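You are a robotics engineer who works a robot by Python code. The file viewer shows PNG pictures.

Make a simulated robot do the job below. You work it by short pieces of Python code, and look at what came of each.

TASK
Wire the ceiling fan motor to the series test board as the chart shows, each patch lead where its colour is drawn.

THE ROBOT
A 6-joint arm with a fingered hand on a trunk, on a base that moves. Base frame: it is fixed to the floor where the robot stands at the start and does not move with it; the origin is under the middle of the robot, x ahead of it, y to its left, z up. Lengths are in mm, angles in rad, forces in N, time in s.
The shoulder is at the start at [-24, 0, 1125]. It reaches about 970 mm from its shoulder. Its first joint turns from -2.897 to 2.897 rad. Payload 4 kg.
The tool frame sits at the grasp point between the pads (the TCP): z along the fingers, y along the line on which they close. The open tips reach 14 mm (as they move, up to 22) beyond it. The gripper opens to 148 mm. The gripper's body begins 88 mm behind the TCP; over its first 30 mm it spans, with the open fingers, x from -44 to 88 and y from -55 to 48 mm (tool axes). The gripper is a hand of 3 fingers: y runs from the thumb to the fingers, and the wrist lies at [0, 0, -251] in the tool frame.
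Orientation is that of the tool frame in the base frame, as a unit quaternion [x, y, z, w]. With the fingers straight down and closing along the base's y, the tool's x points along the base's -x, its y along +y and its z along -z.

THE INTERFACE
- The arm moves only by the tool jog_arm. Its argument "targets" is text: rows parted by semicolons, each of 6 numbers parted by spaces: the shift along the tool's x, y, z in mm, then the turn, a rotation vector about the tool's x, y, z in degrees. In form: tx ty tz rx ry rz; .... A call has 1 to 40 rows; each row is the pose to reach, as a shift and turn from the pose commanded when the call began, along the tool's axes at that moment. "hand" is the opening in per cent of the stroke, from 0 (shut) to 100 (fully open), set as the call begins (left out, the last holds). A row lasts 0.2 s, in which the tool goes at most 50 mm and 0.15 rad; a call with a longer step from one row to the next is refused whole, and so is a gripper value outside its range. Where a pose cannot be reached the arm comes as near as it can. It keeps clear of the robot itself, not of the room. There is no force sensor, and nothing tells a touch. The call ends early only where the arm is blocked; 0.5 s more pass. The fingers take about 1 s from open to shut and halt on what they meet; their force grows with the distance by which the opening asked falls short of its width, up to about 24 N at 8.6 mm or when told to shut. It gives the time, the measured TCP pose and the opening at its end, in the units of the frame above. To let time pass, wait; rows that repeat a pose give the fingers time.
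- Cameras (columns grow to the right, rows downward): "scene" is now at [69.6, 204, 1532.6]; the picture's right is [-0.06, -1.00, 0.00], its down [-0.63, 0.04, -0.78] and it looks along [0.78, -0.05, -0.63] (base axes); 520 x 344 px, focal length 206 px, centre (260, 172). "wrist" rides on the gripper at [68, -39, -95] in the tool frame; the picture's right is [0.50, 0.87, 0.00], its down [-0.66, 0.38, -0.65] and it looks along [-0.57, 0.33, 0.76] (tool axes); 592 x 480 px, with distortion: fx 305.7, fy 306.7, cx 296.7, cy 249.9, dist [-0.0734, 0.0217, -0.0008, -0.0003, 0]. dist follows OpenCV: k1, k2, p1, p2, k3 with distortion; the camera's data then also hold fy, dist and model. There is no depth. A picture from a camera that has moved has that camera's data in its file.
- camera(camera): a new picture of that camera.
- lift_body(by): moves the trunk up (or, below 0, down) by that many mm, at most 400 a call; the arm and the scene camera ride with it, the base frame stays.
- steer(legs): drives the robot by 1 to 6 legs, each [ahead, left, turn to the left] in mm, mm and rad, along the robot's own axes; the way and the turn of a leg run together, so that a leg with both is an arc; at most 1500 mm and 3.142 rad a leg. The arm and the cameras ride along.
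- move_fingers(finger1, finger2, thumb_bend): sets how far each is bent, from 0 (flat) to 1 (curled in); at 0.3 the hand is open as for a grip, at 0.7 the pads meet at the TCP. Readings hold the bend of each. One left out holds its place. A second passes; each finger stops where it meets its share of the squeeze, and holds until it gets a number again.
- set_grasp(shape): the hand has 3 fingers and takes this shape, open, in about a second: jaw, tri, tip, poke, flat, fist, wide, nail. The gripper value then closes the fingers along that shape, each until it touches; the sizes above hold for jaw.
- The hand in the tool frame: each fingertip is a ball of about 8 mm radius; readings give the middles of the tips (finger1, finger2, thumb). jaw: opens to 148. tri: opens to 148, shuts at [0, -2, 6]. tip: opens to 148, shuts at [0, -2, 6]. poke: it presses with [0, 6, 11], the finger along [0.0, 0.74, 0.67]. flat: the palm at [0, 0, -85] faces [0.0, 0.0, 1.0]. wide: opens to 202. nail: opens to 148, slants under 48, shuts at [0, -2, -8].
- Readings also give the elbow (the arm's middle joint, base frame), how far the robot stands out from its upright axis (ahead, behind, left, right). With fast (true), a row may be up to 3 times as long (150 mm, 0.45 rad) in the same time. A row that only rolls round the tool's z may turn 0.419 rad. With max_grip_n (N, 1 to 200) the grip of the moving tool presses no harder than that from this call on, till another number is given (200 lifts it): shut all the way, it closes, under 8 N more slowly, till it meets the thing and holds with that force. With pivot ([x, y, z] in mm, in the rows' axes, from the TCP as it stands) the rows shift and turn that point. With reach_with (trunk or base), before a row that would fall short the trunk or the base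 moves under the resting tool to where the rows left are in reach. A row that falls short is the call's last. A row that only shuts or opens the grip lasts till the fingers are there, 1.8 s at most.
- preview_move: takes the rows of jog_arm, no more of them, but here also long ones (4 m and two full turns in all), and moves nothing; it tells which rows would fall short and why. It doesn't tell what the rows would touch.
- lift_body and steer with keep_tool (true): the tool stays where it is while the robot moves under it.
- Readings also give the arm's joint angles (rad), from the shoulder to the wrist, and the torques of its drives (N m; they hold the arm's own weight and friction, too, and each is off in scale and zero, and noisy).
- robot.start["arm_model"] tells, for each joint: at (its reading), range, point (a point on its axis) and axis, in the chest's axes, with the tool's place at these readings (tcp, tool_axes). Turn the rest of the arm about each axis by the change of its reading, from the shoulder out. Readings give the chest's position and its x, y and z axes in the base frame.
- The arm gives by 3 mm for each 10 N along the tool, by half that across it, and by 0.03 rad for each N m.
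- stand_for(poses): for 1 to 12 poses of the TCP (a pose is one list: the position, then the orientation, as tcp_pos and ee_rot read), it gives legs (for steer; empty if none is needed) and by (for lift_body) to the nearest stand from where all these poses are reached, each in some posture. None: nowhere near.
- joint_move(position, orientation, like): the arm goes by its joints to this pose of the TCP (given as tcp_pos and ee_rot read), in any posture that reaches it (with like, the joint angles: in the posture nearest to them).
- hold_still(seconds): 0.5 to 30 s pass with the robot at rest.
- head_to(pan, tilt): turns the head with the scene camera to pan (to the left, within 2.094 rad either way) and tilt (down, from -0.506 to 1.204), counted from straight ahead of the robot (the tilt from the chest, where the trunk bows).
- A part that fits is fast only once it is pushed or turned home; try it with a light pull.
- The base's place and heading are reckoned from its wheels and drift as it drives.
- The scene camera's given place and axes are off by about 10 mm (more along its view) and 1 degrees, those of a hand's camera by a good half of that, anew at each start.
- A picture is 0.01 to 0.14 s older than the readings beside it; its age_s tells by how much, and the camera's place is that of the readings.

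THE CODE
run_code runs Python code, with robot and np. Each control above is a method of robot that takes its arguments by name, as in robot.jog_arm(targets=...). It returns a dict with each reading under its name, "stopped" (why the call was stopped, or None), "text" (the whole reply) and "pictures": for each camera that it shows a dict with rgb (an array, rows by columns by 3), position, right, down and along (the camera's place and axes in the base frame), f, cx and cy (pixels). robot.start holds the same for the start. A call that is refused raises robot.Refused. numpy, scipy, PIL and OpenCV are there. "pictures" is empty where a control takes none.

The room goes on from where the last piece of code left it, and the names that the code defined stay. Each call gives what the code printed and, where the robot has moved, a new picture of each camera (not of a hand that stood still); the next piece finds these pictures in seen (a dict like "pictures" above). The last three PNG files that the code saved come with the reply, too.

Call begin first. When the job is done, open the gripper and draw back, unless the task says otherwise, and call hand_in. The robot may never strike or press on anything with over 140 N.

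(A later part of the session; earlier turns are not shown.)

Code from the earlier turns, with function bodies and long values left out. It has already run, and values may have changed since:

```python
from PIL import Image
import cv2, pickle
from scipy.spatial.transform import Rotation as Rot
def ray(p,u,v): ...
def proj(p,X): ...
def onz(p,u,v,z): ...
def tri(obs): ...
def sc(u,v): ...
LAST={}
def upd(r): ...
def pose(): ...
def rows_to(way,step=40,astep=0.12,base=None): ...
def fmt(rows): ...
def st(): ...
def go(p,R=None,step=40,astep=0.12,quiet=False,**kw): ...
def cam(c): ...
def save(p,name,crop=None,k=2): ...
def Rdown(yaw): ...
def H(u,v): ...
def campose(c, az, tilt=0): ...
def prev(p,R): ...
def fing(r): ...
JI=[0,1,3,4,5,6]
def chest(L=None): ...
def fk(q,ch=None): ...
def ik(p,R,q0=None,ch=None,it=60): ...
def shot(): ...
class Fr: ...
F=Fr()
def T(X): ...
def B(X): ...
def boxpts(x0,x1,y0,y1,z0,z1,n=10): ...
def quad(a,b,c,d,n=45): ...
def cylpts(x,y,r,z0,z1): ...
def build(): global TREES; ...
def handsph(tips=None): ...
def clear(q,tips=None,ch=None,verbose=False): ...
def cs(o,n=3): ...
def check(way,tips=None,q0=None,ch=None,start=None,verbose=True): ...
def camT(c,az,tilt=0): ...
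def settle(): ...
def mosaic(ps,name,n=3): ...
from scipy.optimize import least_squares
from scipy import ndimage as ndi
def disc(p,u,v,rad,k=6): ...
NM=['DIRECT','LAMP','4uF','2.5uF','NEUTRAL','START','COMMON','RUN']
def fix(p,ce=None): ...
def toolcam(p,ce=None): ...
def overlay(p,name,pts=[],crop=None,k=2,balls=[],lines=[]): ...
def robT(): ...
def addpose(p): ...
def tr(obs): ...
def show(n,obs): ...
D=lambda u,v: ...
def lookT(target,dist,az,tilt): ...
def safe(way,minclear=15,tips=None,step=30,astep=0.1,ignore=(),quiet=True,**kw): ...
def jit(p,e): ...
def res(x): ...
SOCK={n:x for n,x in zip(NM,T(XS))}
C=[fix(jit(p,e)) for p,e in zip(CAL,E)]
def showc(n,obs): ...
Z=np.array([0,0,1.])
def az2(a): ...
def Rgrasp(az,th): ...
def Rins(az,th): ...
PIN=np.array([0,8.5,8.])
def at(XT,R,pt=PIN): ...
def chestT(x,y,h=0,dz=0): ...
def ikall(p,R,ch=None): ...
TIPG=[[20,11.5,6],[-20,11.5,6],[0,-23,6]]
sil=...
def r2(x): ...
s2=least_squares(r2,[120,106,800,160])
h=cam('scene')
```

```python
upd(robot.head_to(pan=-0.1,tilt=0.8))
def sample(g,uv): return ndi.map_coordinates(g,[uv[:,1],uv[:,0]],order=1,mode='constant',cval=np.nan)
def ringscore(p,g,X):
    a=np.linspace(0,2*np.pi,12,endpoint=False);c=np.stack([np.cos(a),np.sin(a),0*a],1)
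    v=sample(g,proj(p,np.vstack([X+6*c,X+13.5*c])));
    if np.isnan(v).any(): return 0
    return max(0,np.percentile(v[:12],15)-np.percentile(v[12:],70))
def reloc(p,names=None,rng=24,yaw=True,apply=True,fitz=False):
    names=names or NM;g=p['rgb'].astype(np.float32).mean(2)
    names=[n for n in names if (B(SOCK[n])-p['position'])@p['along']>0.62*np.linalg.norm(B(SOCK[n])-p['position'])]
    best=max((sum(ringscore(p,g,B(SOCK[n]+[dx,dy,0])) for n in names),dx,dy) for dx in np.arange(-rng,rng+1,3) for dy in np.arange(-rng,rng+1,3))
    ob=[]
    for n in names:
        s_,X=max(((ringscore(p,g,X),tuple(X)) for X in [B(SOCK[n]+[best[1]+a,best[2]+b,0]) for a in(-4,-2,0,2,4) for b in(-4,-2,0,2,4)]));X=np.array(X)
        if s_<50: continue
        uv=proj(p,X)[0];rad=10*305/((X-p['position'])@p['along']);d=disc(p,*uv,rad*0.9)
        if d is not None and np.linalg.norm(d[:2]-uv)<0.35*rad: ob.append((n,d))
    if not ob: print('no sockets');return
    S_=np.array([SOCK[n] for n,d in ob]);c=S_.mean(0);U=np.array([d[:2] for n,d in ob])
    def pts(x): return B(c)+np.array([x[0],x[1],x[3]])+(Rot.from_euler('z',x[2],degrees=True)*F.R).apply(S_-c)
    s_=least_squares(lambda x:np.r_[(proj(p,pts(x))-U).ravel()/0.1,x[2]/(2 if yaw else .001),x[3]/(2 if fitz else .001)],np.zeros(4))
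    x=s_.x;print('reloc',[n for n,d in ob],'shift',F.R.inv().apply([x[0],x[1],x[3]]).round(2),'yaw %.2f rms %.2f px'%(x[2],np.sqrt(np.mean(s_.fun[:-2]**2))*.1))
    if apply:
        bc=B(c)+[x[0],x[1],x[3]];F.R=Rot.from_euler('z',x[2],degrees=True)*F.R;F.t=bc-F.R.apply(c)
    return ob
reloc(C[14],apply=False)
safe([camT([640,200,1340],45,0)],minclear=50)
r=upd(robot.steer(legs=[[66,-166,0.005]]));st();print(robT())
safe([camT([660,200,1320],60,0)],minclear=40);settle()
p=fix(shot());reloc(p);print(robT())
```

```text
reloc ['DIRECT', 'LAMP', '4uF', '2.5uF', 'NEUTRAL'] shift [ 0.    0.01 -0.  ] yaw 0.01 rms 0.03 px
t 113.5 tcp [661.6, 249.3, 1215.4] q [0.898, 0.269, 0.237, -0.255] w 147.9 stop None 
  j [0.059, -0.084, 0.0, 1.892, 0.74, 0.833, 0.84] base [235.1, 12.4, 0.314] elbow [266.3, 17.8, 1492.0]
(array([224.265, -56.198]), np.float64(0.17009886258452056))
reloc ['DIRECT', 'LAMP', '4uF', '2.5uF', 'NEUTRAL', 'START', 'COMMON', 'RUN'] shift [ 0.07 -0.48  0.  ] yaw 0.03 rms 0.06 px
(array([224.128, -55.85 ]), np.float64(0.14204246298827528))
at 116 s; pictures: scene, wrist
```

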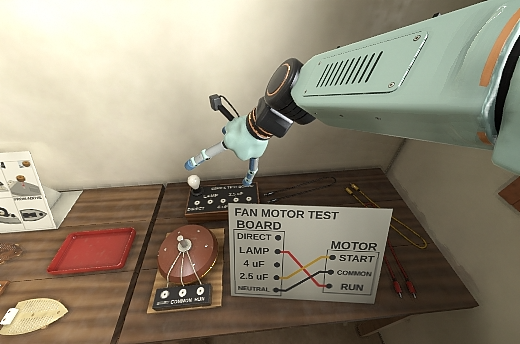

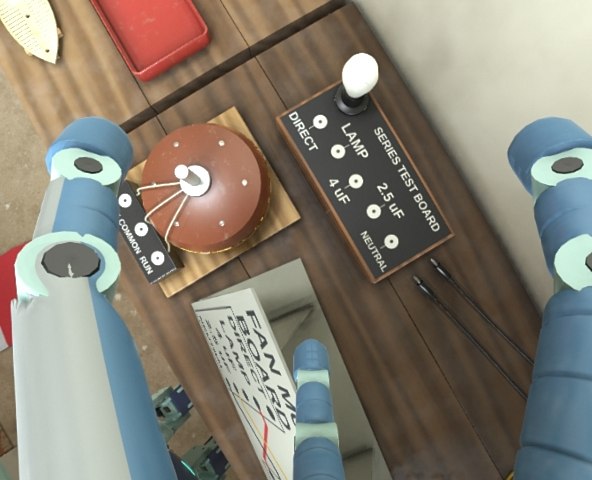

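```python
TH=42
Rg=Rgrasp(101,TH)
upd(robot.jog_arm(targets='0 0 0 0 0 0',hand=40))
w1=at([800,40,1150],Rg);w2=at([808,38.5,960],Rg)
check([w1,w2]);safe([w1,w2],minclear=30);settle()
g1=fix(shot());reloc(g1,apply=False,rng=6)
safe([at([808,38.5,880],Rg)],minclear=20);settle();g2=fix(shot());st()
save(g1,'a.png');save(g2,'b.png')
```

```text
ikerr 0.0 q [0.13 0.88 1.11 0.81 1.43 0.95] hand-backwall:60 arm-backwall:66 fing-board:99 fing-chart:100
reloc ['4uF', '2.5uF', 'NEUTRAL', 'RUN'] shift [0.14 0.23 0.  ] yaw -0.06 rms 0.20 px
t 123.8 tcp [762.2, 281.4, 892.5] q [0.885, 0.225, -0.1, -0.395] w 59.8 stop None 
  j [0.133, 1.007, 0.0, 1.101, 0.833, 1.342, 0.864] base [235.3, 12.1, 0.314] elbow [563.3, 67.8, 1246.3]
at 124 s; pictures: scene, wrist, a.png, b.png
```

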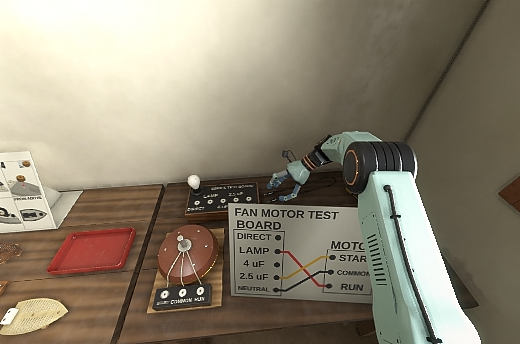

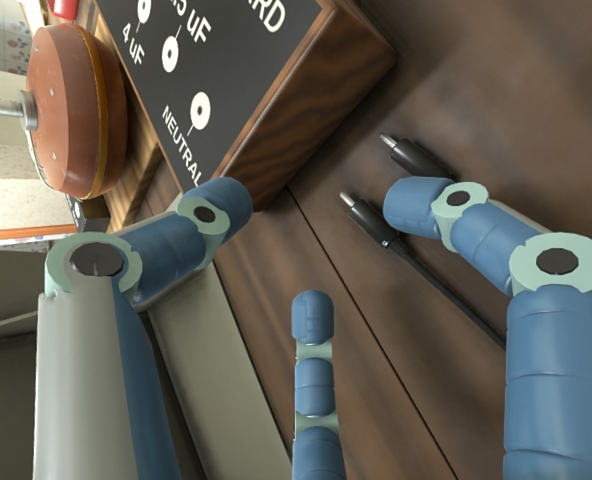

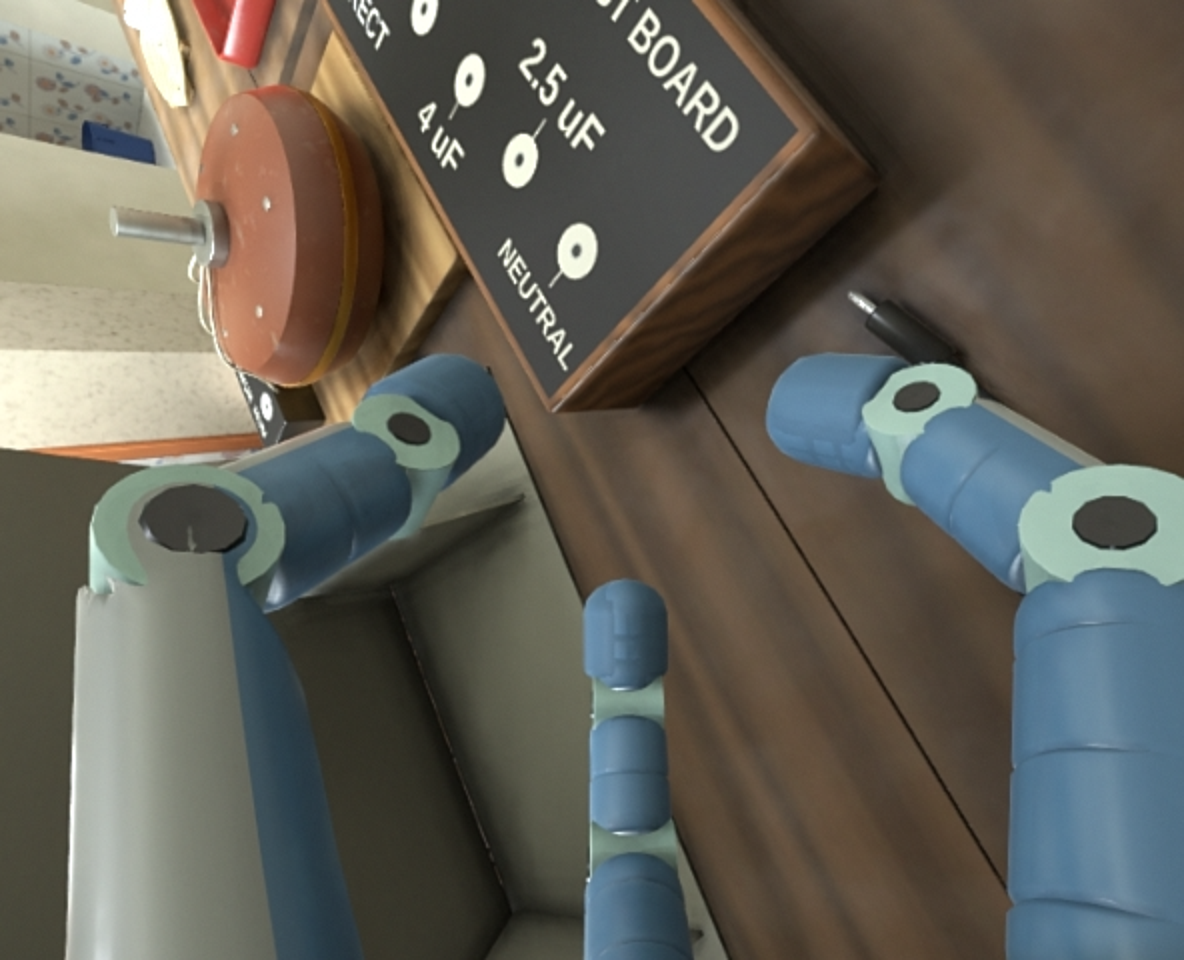

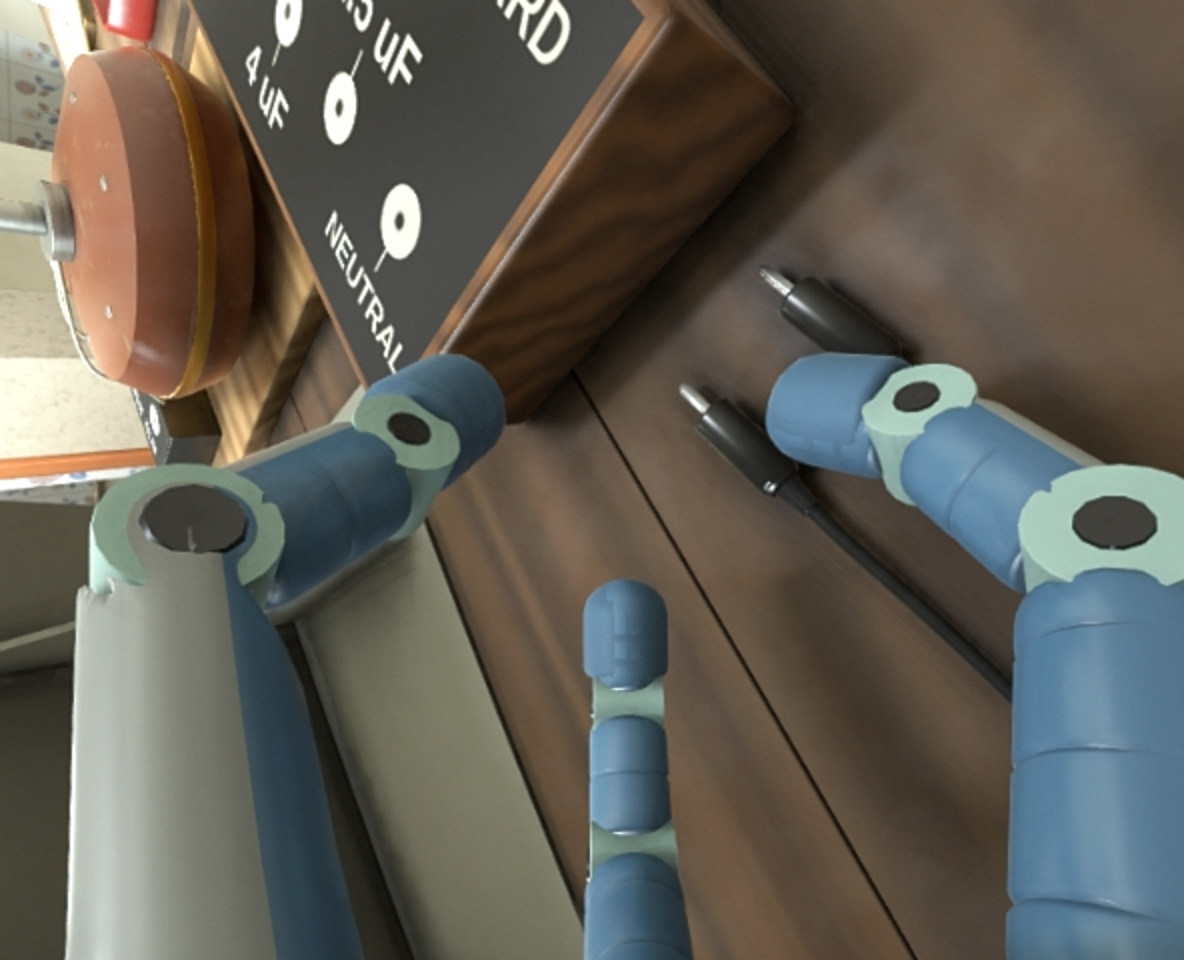

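```python
from PIL import ImageDraw
def ortho(p,cx,cy,z,half=50,k=8,grid=10,name=None,gain=1.0,marks=[]):
    n=int(2*half*k);a=(np.arange(n)-n/2+.5)/k
    Xg,Yg=np.meshgrid(cx-a,cy-a,indexing='ij');Pt=B(np.stack([Xg.ravel(),Yg.ravel(),np.full(n*n,z)],1))
    D=Pt-p['position'];x=D@p['right'];y=D@p['down'];w=D@p['along'];x/=w;y/=w;bad=(w<1)|(x*x+y*y>2.2)
    if 'dist' in p:
        k1,k2,p1,p2,_=p['dist'];r2=x*x+y*y;f=1+k1*r2+k2*r2*r2
        x,y=x*f+2*p1*x*y+p2*(r2+2*x*x),y*f+p1*(r2+2*y*y)+2*p2*x*y
    u=p['cx']+p['f']*x;v=p['cy']+p.get('fy',p['f'])*y;u[bad]=-10
    im=cv2.remap(p['rgb'],u.reshape(n,n).astype(np.float32),v.reshape(n,n).astype(np.float32),cv2.INTER_CUBIC)
    im=Image.fromarray((255*(im/255.)**(1/gain)).astype(np.uint8));d=ImageDraw.Draw(im)
    xs=np.arange(np.ceil((cx-half)/grid)*grid,cx+half,grid);ys=np.arange(np.ceil((cy-half)/grid)*grid,cy+half,grid)
    for X in xs:
        d.text((2,(cx-X)*k+n/2-5),'%d'%X,fill=(255,255,0))
        for Y in ys:
            u0,v0=(cy-Y)*k+n/2,(cx-X)*k+n/2;d.line([u0-2,v0,u0+2,v0],fill=(0,255,0));d.line([u0,v0-2,u0,v0+2],fill=(0,255,0))
    for Y in ys: d.text(((cy-Y)*k+n/2-8,2),'%d'%Y,fill=(255,255,0))
    for X,Y in marks:
        u0,v0=(cy-Y)*k+n/2,(cx-X)*k+n/2;d.ellipse([u0-4,v0-4,u0+4,v0+4],outline=(255,0,255))
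    if name: im.save(name)
    return np.array(im)
Image.fromarray(np.hstack([ortho(g2,815,45,826.5,gain=1.5),ortho(C[14],815,45,826.5,gain=1.5)])).save('a.png')
print(tri([(g1,*H(849,293)),(g2,*H(761,269)),(C[5],353,361),(C[14],337,253)]),T(tri([(g1,*H(849,293)),(g2,*H(761,269)),(C[5],353,361),(C[14],337,253)])[0]))
print(T(tri([(g1,*H(876,187)),(g2,*H(792,112))])[0]))
```

```text
(array([776.452, 333.487, 827.942]), array([0.647, 0.873, 1.106, 1.528])) [837.741  84.201 827.942]
[866.993 101.692 842.086]
at 124 s; pictures: a.png
```

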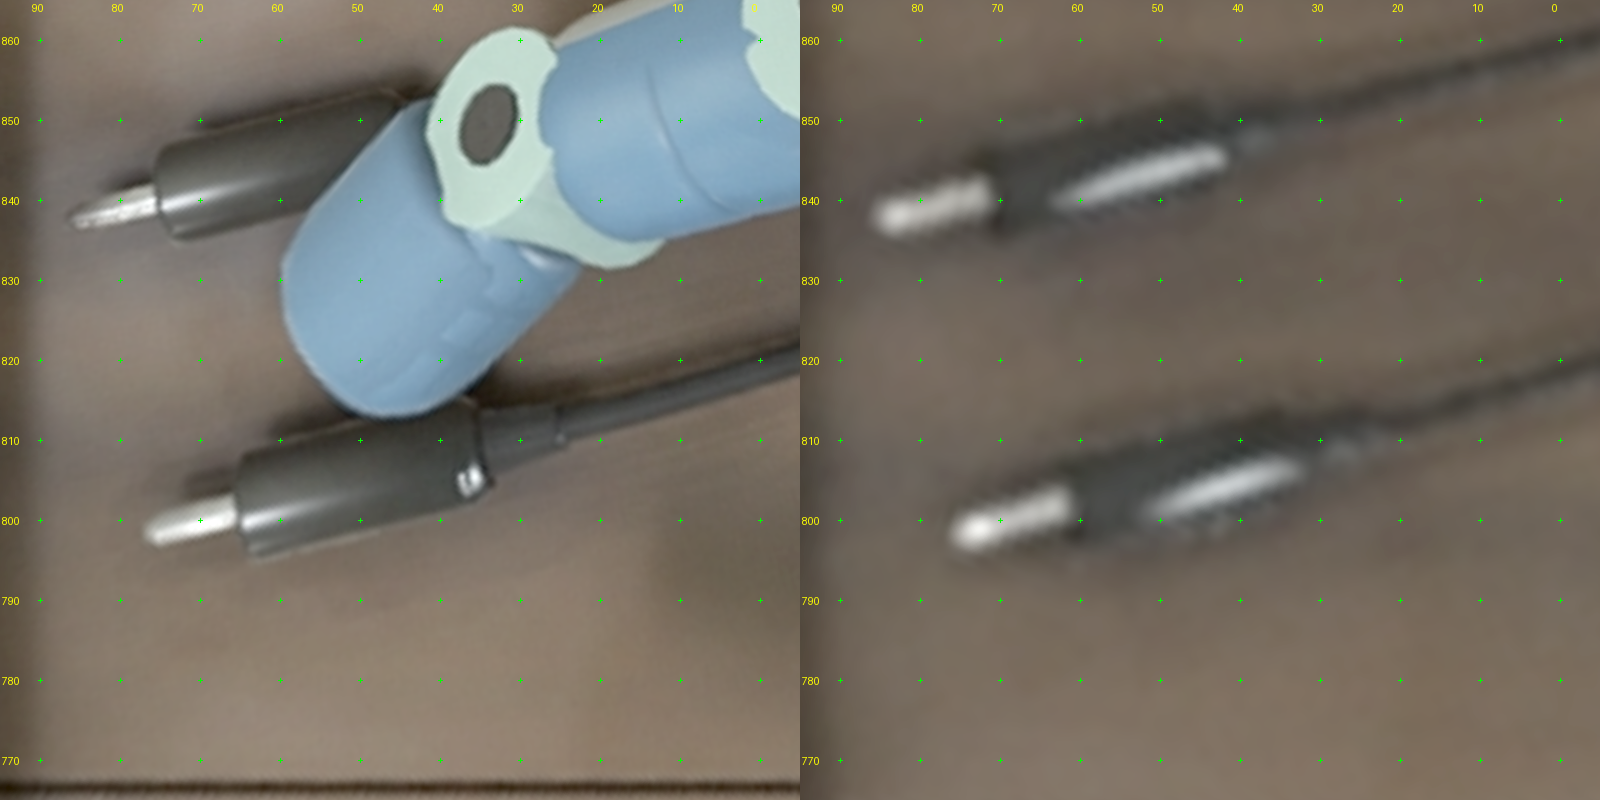

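```python
def rel(dT,rot=None,pivot=None,n=None,**kw):
    p0,R0=pose();d=R0.inv().apply(F.R.apply(np.array(dT,float)));rv=np.zeros(3) if rot is None else R0.inv().apply(F.R.apply(np.array(rot,float)))
    n=n or max(1,int(np.ceil(np.linalg.norm(d)/20)),int(np.ceil(np.linalg.norm(rv)/4)))
    if pivot is not None: kw['pivot']=[float(x) for x in pivot]
    r=upd(robot.jog_arm(targets=fmt([np.r_[d,rv]*(i+1)/n for i in range(n)]),**kw))
    if r['stopped']: print('STOPPED',r['stopped'])
    return r
def ptT(pt=PIN,p=None):
    x,R=(p['tcp'],p['R']) if p else pose();return T(x+R.apply(pt))
def line(): print(ptT().round(1),'w',LAST['grip_width'],LAST['fingertips'],LAST['joint torques'])
Rg=Rgrasp(104,TH);GP=np.array([806.9,41.3,0])
safe([at(GP+[0,0,850],Rg)],minclear=10,hand=19);settle();g=fix(shot());print(ptT(p=g));line()
e=GP+[0,0,838]-ptT(p=g);rel(e);line()
for i in range(6):
    rel([0,0,-1.5]);line()
g=fix(shot());print(ptT(p=g));save(g,'a.png',crop=(200,140,480,380),k=4)
```

```text
[806.459  41.116 849.944]
[804.7  41.4 850.4] w 27.1 [[18.0, 9.9, 5.8], [-18.0, 10.3, 5.4], [-0.1, -22.4, 7.2]] [0.23, -26.14, 0.22, -6.11, 0.59, 0.52, 0.09]
[805.8  42.1 838.9] w 27.8 [[18.3, 11.7, 5.4], [-18.4, 10.6, 5.6], [-0.1, -22.4, 7.2]] [0.33, -25.76, 0.21, -5.85, 0.65, 0.45, 0.04]
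[807.3  43.6 835.3] w 27.8 [[18.3, 11.7, 5.4], [-18.4, 10.6, 5.6], [-0.1, -22.4, 7.2]] [0.34, -25.85, 0.28, -5.89, 0.67, 0.45, 0.05]
[807.1  43.2 834.6] w 27.8 [[18.3, 11.7, 5.4], [-18.4, 10.6, 5.6], [-0.1, -22.4, 7.2]] [0.21, -26.12, 0.24, -6.2, 0.68, 0.44, 0.05]
[808.9  41.6 832.9] w 27.8 [[18.3, 11.7, 5.4], [-18.4, 10.6, 5.6], [-0.1, -22.4, 7.2]] [0.19, -26.51, 0.32, -6.03, 0.68, 0.45, 0.04]
[810.1  43.1 831.5] w 27.8 [[18.3, 11.7, 5.4], [-18.4, 10.6, 5.6], [-0.1, -22.4, 7.2]] [0.14, -26.17, 0.24, -6.09, 0.59, 0.5, 0.1]
[808.9  43.1 831.1] w 27.8 [[18.9, 11.0, 5.1], [-18.4, 10.6, 5.6], [-0.1, -22.4, 7.2]] [0.14, -25.98, 0.29, -5.84, 0.61, 0.45, 0.09]
[808.7  42.1 829. ] w 28.0 [[19.6, 10.4, 5.8], [-19.4, 10.2, 6.1], [-0.1, -22.4, 7.2]] [0.01, -25.13, 0.32, -6.08, 0.36, 0.54, 0.12]
[807.536  40.461 828.899]
at 129 s; pictures: scene, wrist, a.png
```

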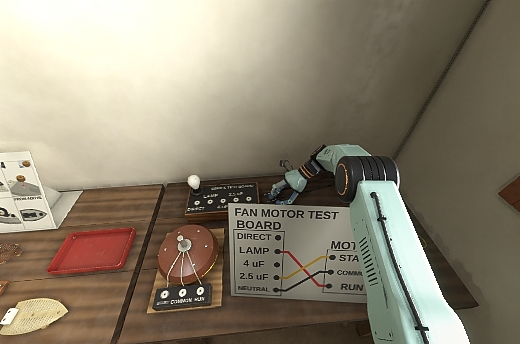

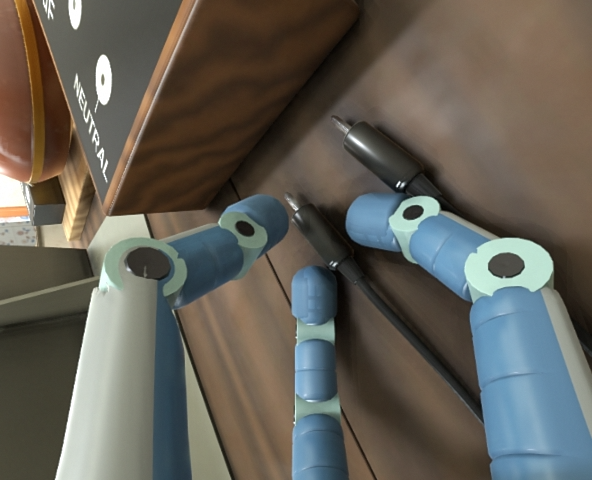

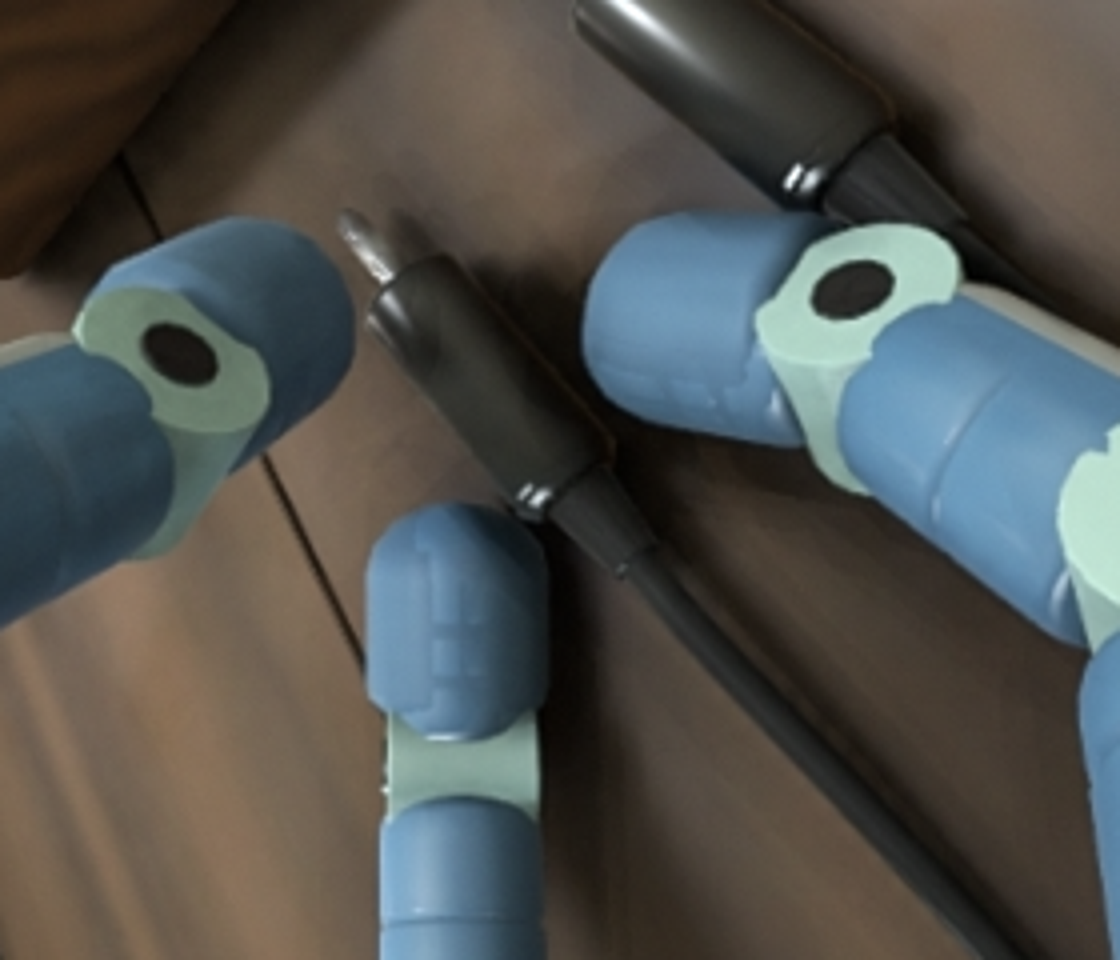

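```python
CR=(200,140,480,380)
r=upd(robot.jog_arm(targets='0 0 0 0 0 0',hand=0,max_grip_n=10));line();settle();line()
g=fix(shot());save(g,'a.png',crop=CR,k=4)
```

```text
[808.6  42.3 828.7] w 4.5 [[10.1, 3.5, 4.8], [-9.8, 3.4, 5.7], [0.2, -4.2, 4.4]] [0.06, -25.59, 0.24, -6.02, 0.59, 0.47, 0.07]
[808.5  42.4 828.7] w 4.5 [[10.1, 3.5, 4.8], [-9.8, 3.4, 5.7], [0.2, -4.2, 4.4]] [0.24, -25.91, 0.18, -6.12, 0.58, 0.48, 0.08]
at 132 s; pictures: scene, wrist, a.png
```

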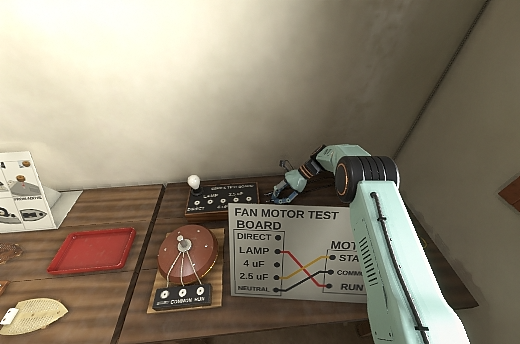

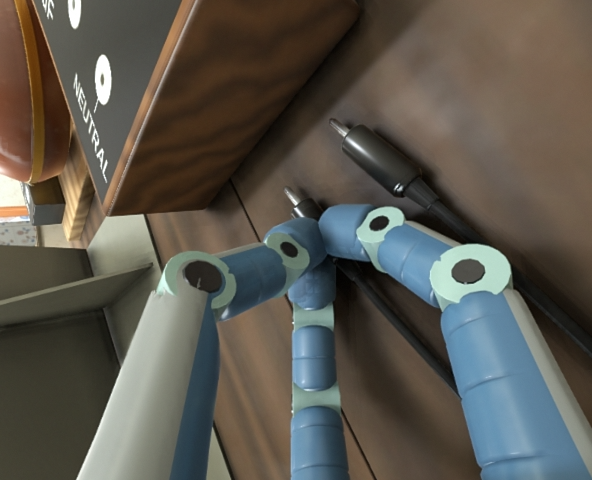

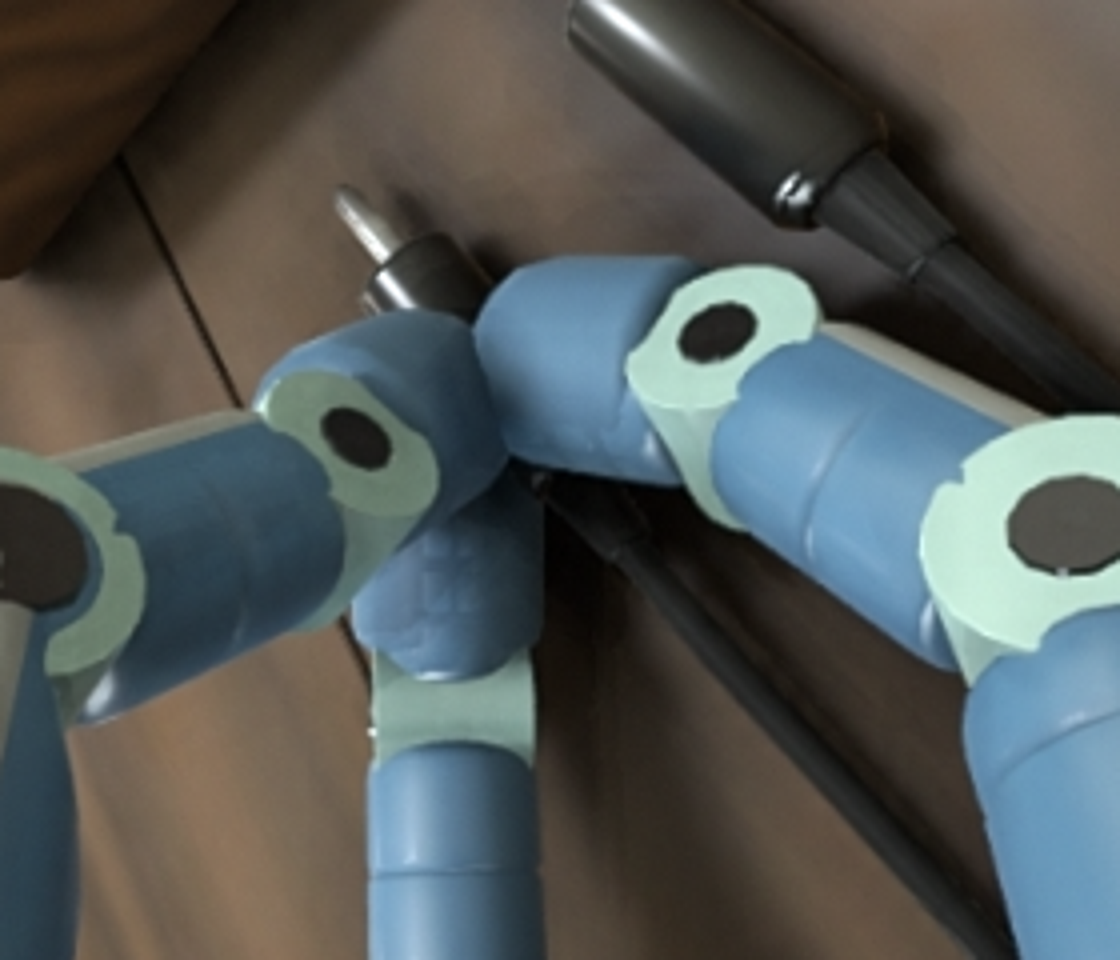

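```python
rel([0,0,12],n=3);line();g=fix(shot());save(g,'a.png',crop=CR,k=4)
```

```text
[808.6  43.1 840.1] w 4.5 [[10.1, 3.5, 4.8], [-9.5, 3.5, 4.8], [0.2, -4.2, 4.4]] [0.69, -25.54, 0.16, -6.42, 0.55, 0.62, 0.12]
at 133 s; pictures: scene, wrist, a.png
```

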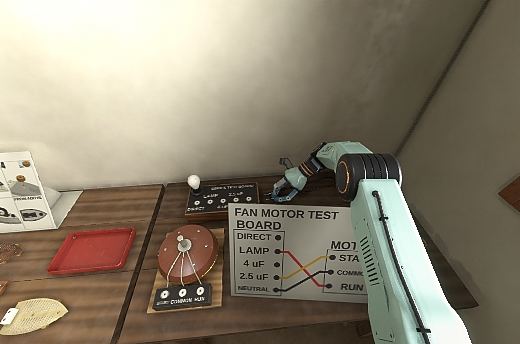

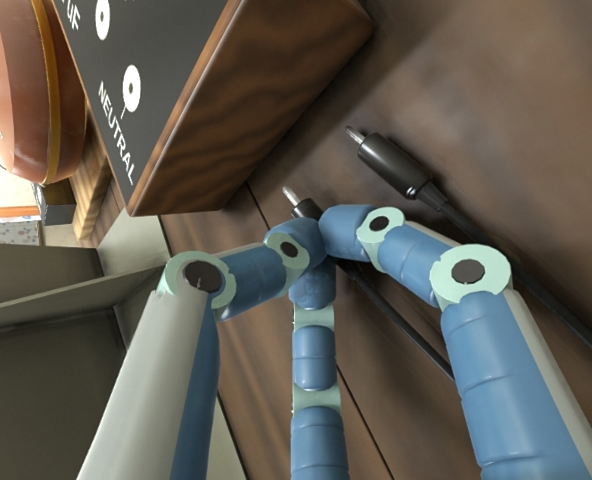

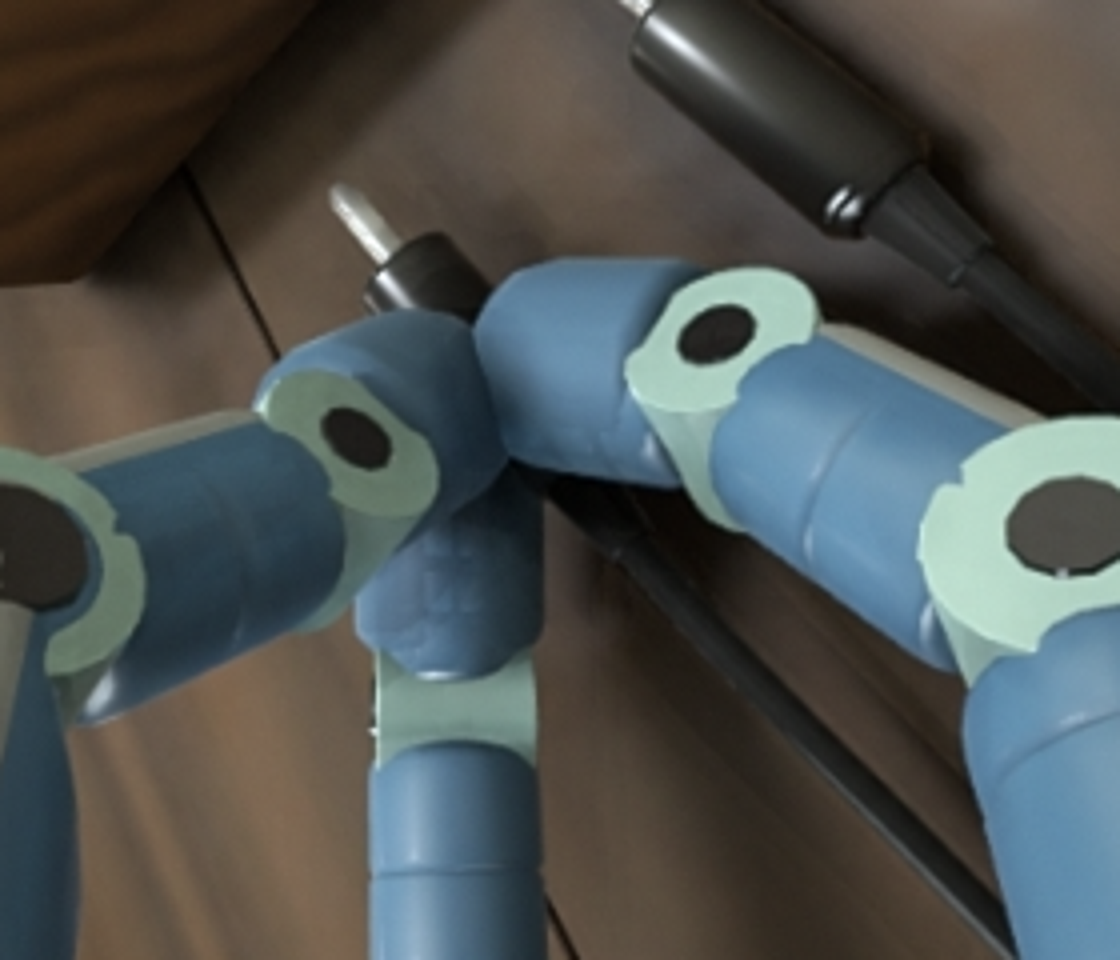

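```python
def cr(u,v,crop=CR,k=4): return (crop[0]+(u+.5)/k-.5,crop[1]+(v+.5)/k-.5)
def plugwire(tip,a,L=14.5,Bl=30,r=6.5):
    a=a/np.linalg.norm(a);u=np.cross(a,[.3,.5,.1]);u/=np.linalg.norm(u);v=np.cross(a,u);t=np.linspace(0,2*np.pi,25)[:,None];c=u*np.cos(t)+v*np.sin(t)
    return [tip-a*2+2*c,tip-a*L+2*c,tip-a*L+r*c,tip-a*(L+Bl)+r*c,tip-a*(L+Bl+9)+2.8*c,np.array([tip,tip-a*(L+Bl+9)])]
zc=827.5+ (ptT(p=g)[2]-828.9)
tp=onz(g,*cr(336,184),zc);re=onz(g,*cr(634,546),zc)
toTool=lambda p,X:p['R'].inv().apply(X-p['tcp'])
print(toTool(g,tp),toTool(g,re),np.linalg.norm(tp-re),T(tp),T(re))
overlay(g,'a.png',crop=CR,k=4,lines=plugwire(tp,tp-re),balls=[(g['tcp']+g['R'].apply(t),8) for t in g['tips']])
rel([0,0,50]);line();g=fix(shot());save(g,'b.png',crop=CR,k=4)
```

```text
[  1.486 -16.737  38.257] [ 0.68  20.105 -2.849] 55.20615320540369 [800.827  79.592 838.111] [813.316  25.817 838.111]
[808.6  42.4 890.5] w 4.5 [[10.1, 3.5, 4.8], [-9.5, 3.5, 4.8], [0.2, -4.2, 4.4]] [0.03, -25.36, 0.33, -6.7, 0.71, 0.61, 0.13]
at 134 s; pictures: scene, wrist, a.png, b.png
```

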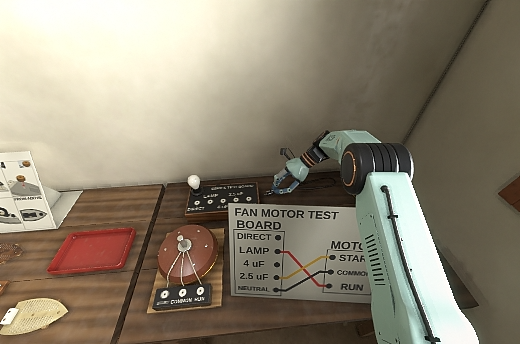

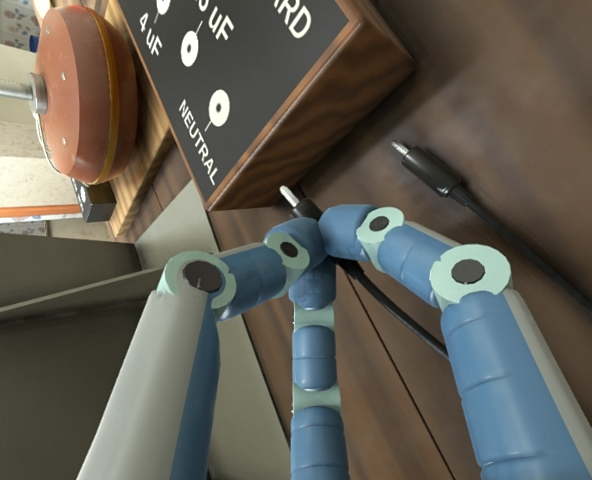

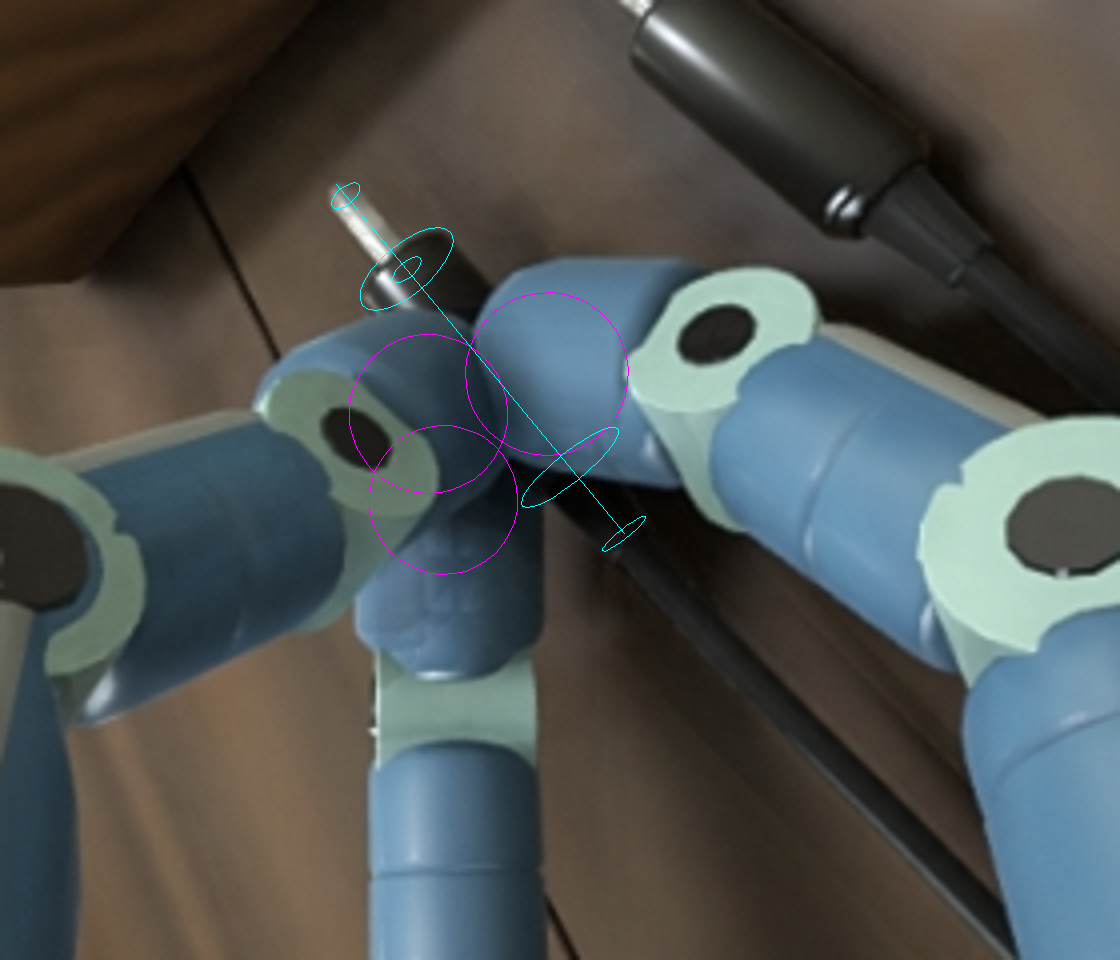

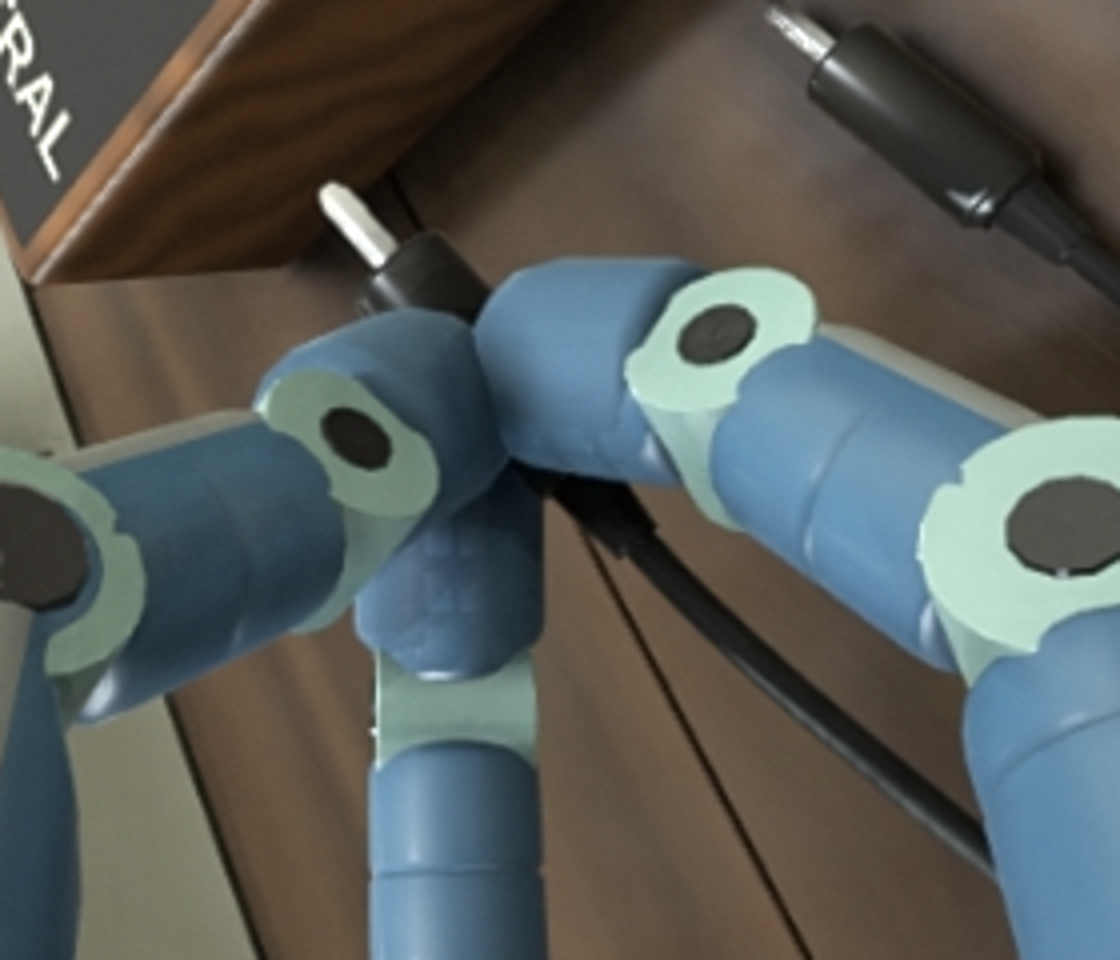

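```python
rel([0,0,-45]);g0=fix(shot())
r=upd(robot.jog_arm(targets='0 0 0 0 0 0;0 0 0 0 0 0;0 0 0 0 0 0',hand=0,max_grip_n=20));line();upd(robot.hold_still(seconds=1));line()
g=fix(shot());rel([0,0,80]);upd(robot.hold_still(seconds=2));line();g2=fix(shot())
CS=(250,160,390,310)
def strip(ps,name='a.png',crop=CS,k=4): Image.fromarray(np.hstack([overlay(p,None,crop=crop,k=k) for p in ps])).save(name)
strip([g0,g,g2])
```

```text
[809.   41.3 844.9] w 4.5 [[10.2, 2.2, 3.8], [-8.8, 2.9, 4.2], [0.3, -2.7, 2.7]] [0.28, -26.2, 0.23, -6.16, 0.61, 0.55, 0.09]
[809.   41.3 844.9] w 4.5 [[10.2, 2.2, 3.8], [-8.8, 2.9, 4.2], [0.3, -2.7, 2.7]] [0.2, -25.89, 0.33, -6.24, 0.62, 0.55, 0.08]
[809.1  42.5 926.5] w 4.5 [[10.2, 2.2, 3.8], [-8.8, 2.9, 4.2], [0.3, -2.7, 2.7]] [0.22, -25.4, 0.19, -6.53, 0.68, 0.49, 0.08]
at 140 s; pictures: scene, wrist, a.png
```

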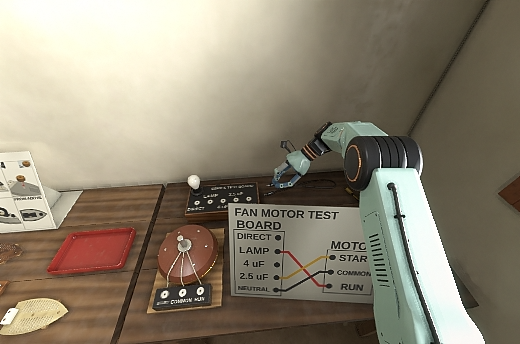

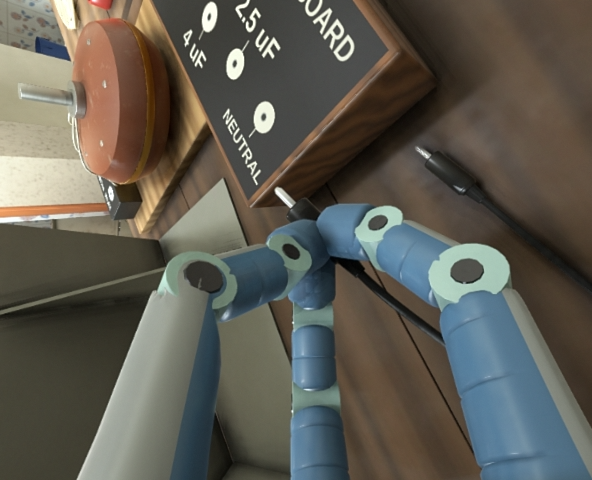

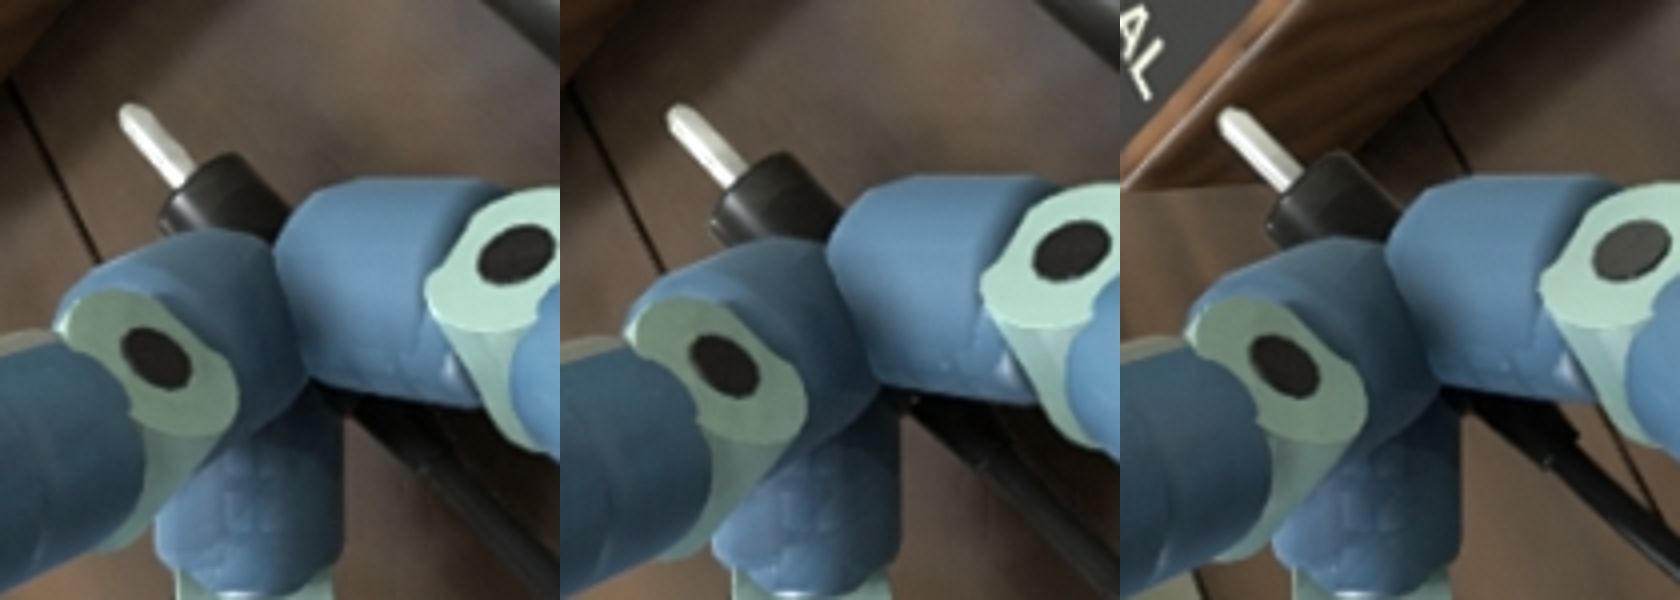

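```python
def onx(tc,u,v,x):
    o,d=ray(tc,u,v);return o+d*(x-o[0])/d[0]
def cs_(u,v,i=0): return cr(u-560*i,v,CS,4)
tc=toolcam(g2)
for x in (0.5,1.2,2):
    tp=onx(tc,*cs_(1222,110,2),x);re=onx(tc,*cs_(1563,450,2),x);a=(tp-re)/np.linalg.norm(tp-re);print(x,tp,re,np.linalg.norm(tp-re),np.degrees(np.arctan2(-a[1],a[2])))
tp=onx(tc,*cs_(1222,110,2),1.2);re=onx(tc,*cs_(1563,450,2),1.2);AX=(tp-re)/np.linalg.norm(tp-re);TIP=tp
overlay(tc,'a.png',crop=CS,k=7,lines=plugwire(TIP,AX))
def Rplug(az,AX):
    th=np.degrees(np.arctan2(-AX[1],AX[2]));R=Rins(az,th);a=R.apply(AX);ax=np.cross(a,-Z)
    return Rot.from_rotvec(ax/max(np.linalg.norm(ax),1e-9)*np.arcsin(np.linalg.norm(ax)))*R
for az in(-55,-65,-75):
    Ri=Rplug(az,AX);w=[at([800,50,1020],pose()[1],TIP),at([790,130,990],Ri,TIP),at(SOCK['NEUTRAL']+[0,0,30],Ri,TIP)]
    check(w);q=check(w+[at(SOCK['NEUTRAL']+[0,0,-14],Ri,TIP)])[2];print(cs(clear(q),6))
```

```text
0.5 [  0.5   -20.553  34.975] [ 0.5   22.081  0.619] 54.75362402126769 51.137006517136285
1.2 [  1.2   -20.827  33.638] [ 1.2   21.355 -0.354] 54.173467398994774 51.13700651713629
2 [  2.    -21.139  32.11 ] [ 2.    20.526 -1.465] 53.510431259254325 51.13700651713629
ikerr 0.0 q [-0.69  0.82  1.41 -1.08  1.22  2.28] fing-board:41 hand-bulb:45 hand-backwall:57 arm-backwall:57
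ikerr 0.0 q [-0.68  0.9   1.4  -1.11  1.18  2.34] fing-board:-3 hand-board:33 arm-chart:38 hand-bulb:45
fing-board:-3 hand-board:33 arm-chart:38 hand-bulb:45 arm-motor:52 hand-motor:52
ikerr 0.0 q [-0.68  0.91  1.22 -0.97  1.37  2.27] hand-bulb:30 fing-board:41 hand-backwall:57 arm-backwall:57
ikerr 0.0 q [-0.67  0.98  1.21 -0.98  1.33  2.31] fing-board:-2 hand-bulb:30 hand-board:33 arm-chart:45
fing-board:-2 hand-bulb:30 hand-board:33 arm-chart:45 fing-table:59 hand-motor:66
ikerr 0.0 q [-0.66  1.01  1.01 -0.88  1.53  2.26] hand-bulb:25 fing-board:41 hand-backwall:57 arm-backwall:57
ikerr 0.0 q [-0.65  1.08  0.99 -0.88  1.49  2.3 ] fing-board:-3 hand-bulb:25 hand-board:33 arm-chart:43
fing-board:-3 hand-bulb:25 hand-board:33 arm-chart:43 arm-bulb:53 fing-table:59
at 140 s; pictures: a.png
```

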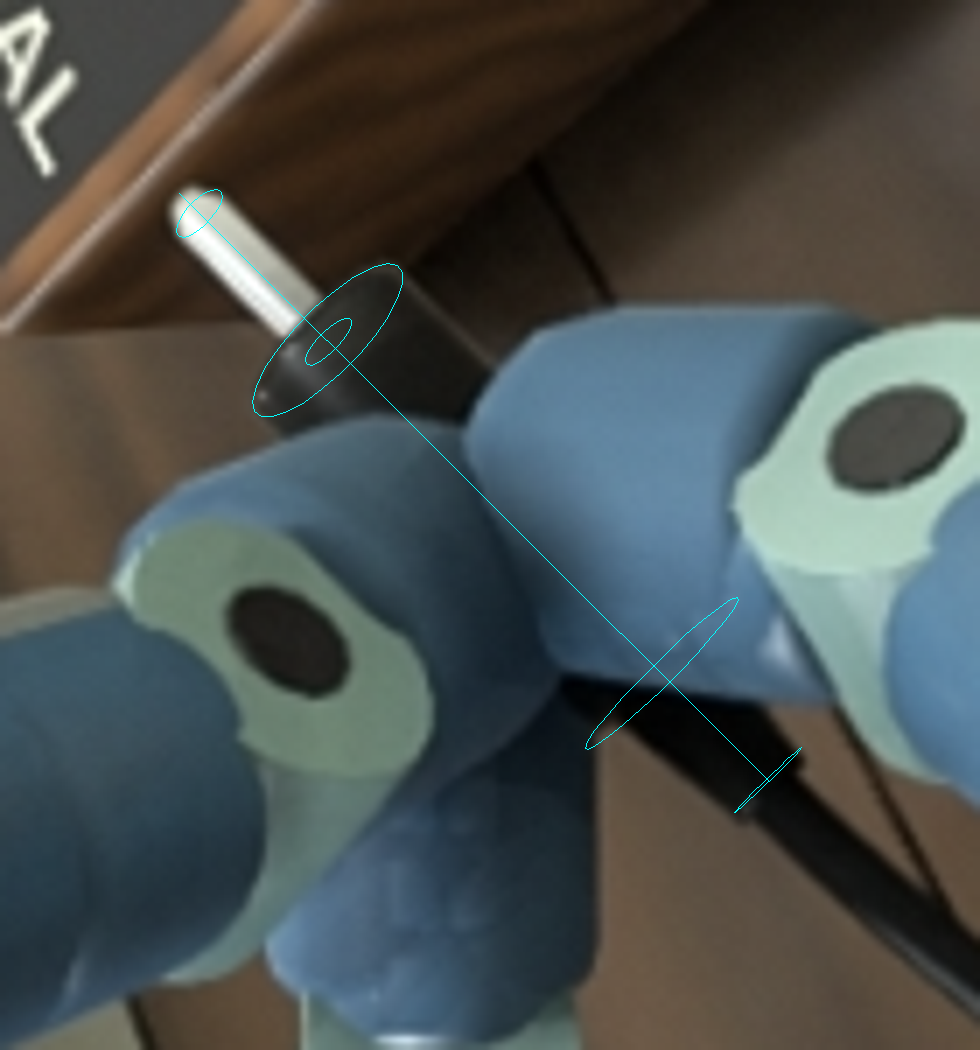

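```python
Ri=Rplug(-57,AX);w=[at([800,50,1020],pose()[1],TIP),at([790,130,990],Ri,TIP),at(SOCK['NEUTRAL']+[0,0,30],Ri,TIP)]
safe(w,minclear=25,step=25,astep=0.1);settle();st();line()
g=fix(shot());reloc(g,apply=False,rng=3);overlay(g,'a.png',crop=(150,60,430,330),k=4,lines=plugwire(g['tcp']+g['R'].apply(TIP),g['R'].apply(AX)),pts=[B(SOCK['NEUTRAL'])])
```

```text
t 147.1 tcp [691.0, 387.9, 950.3] q [0.814, 0.389, 0.185, 0.39] w 4.6 stop None 
  j [-0.686, 0.838, 0.0, 1.367, -1.054, 1.251, 2.264] base [235.3, 12.1, 0.314] elbow [403.2, 265.6, 1311.3]
[779.4 152.5 951.9] w 4.6 [[10.2, 2.2, 3.8], [-8.8, 2.9, 4.2], [0.3, -2.7, 2.7]] [-1.82, -24.02, 0.22, -6.14, -0.65, 0.55, 0.1]
reloc ['2.5uF', 'NEUTRAL'] shift [1.16 2.36 0.  ] yaw 0.03 rms 0.33 px
at 147 s; pictures: scene, wrist, a.png
```

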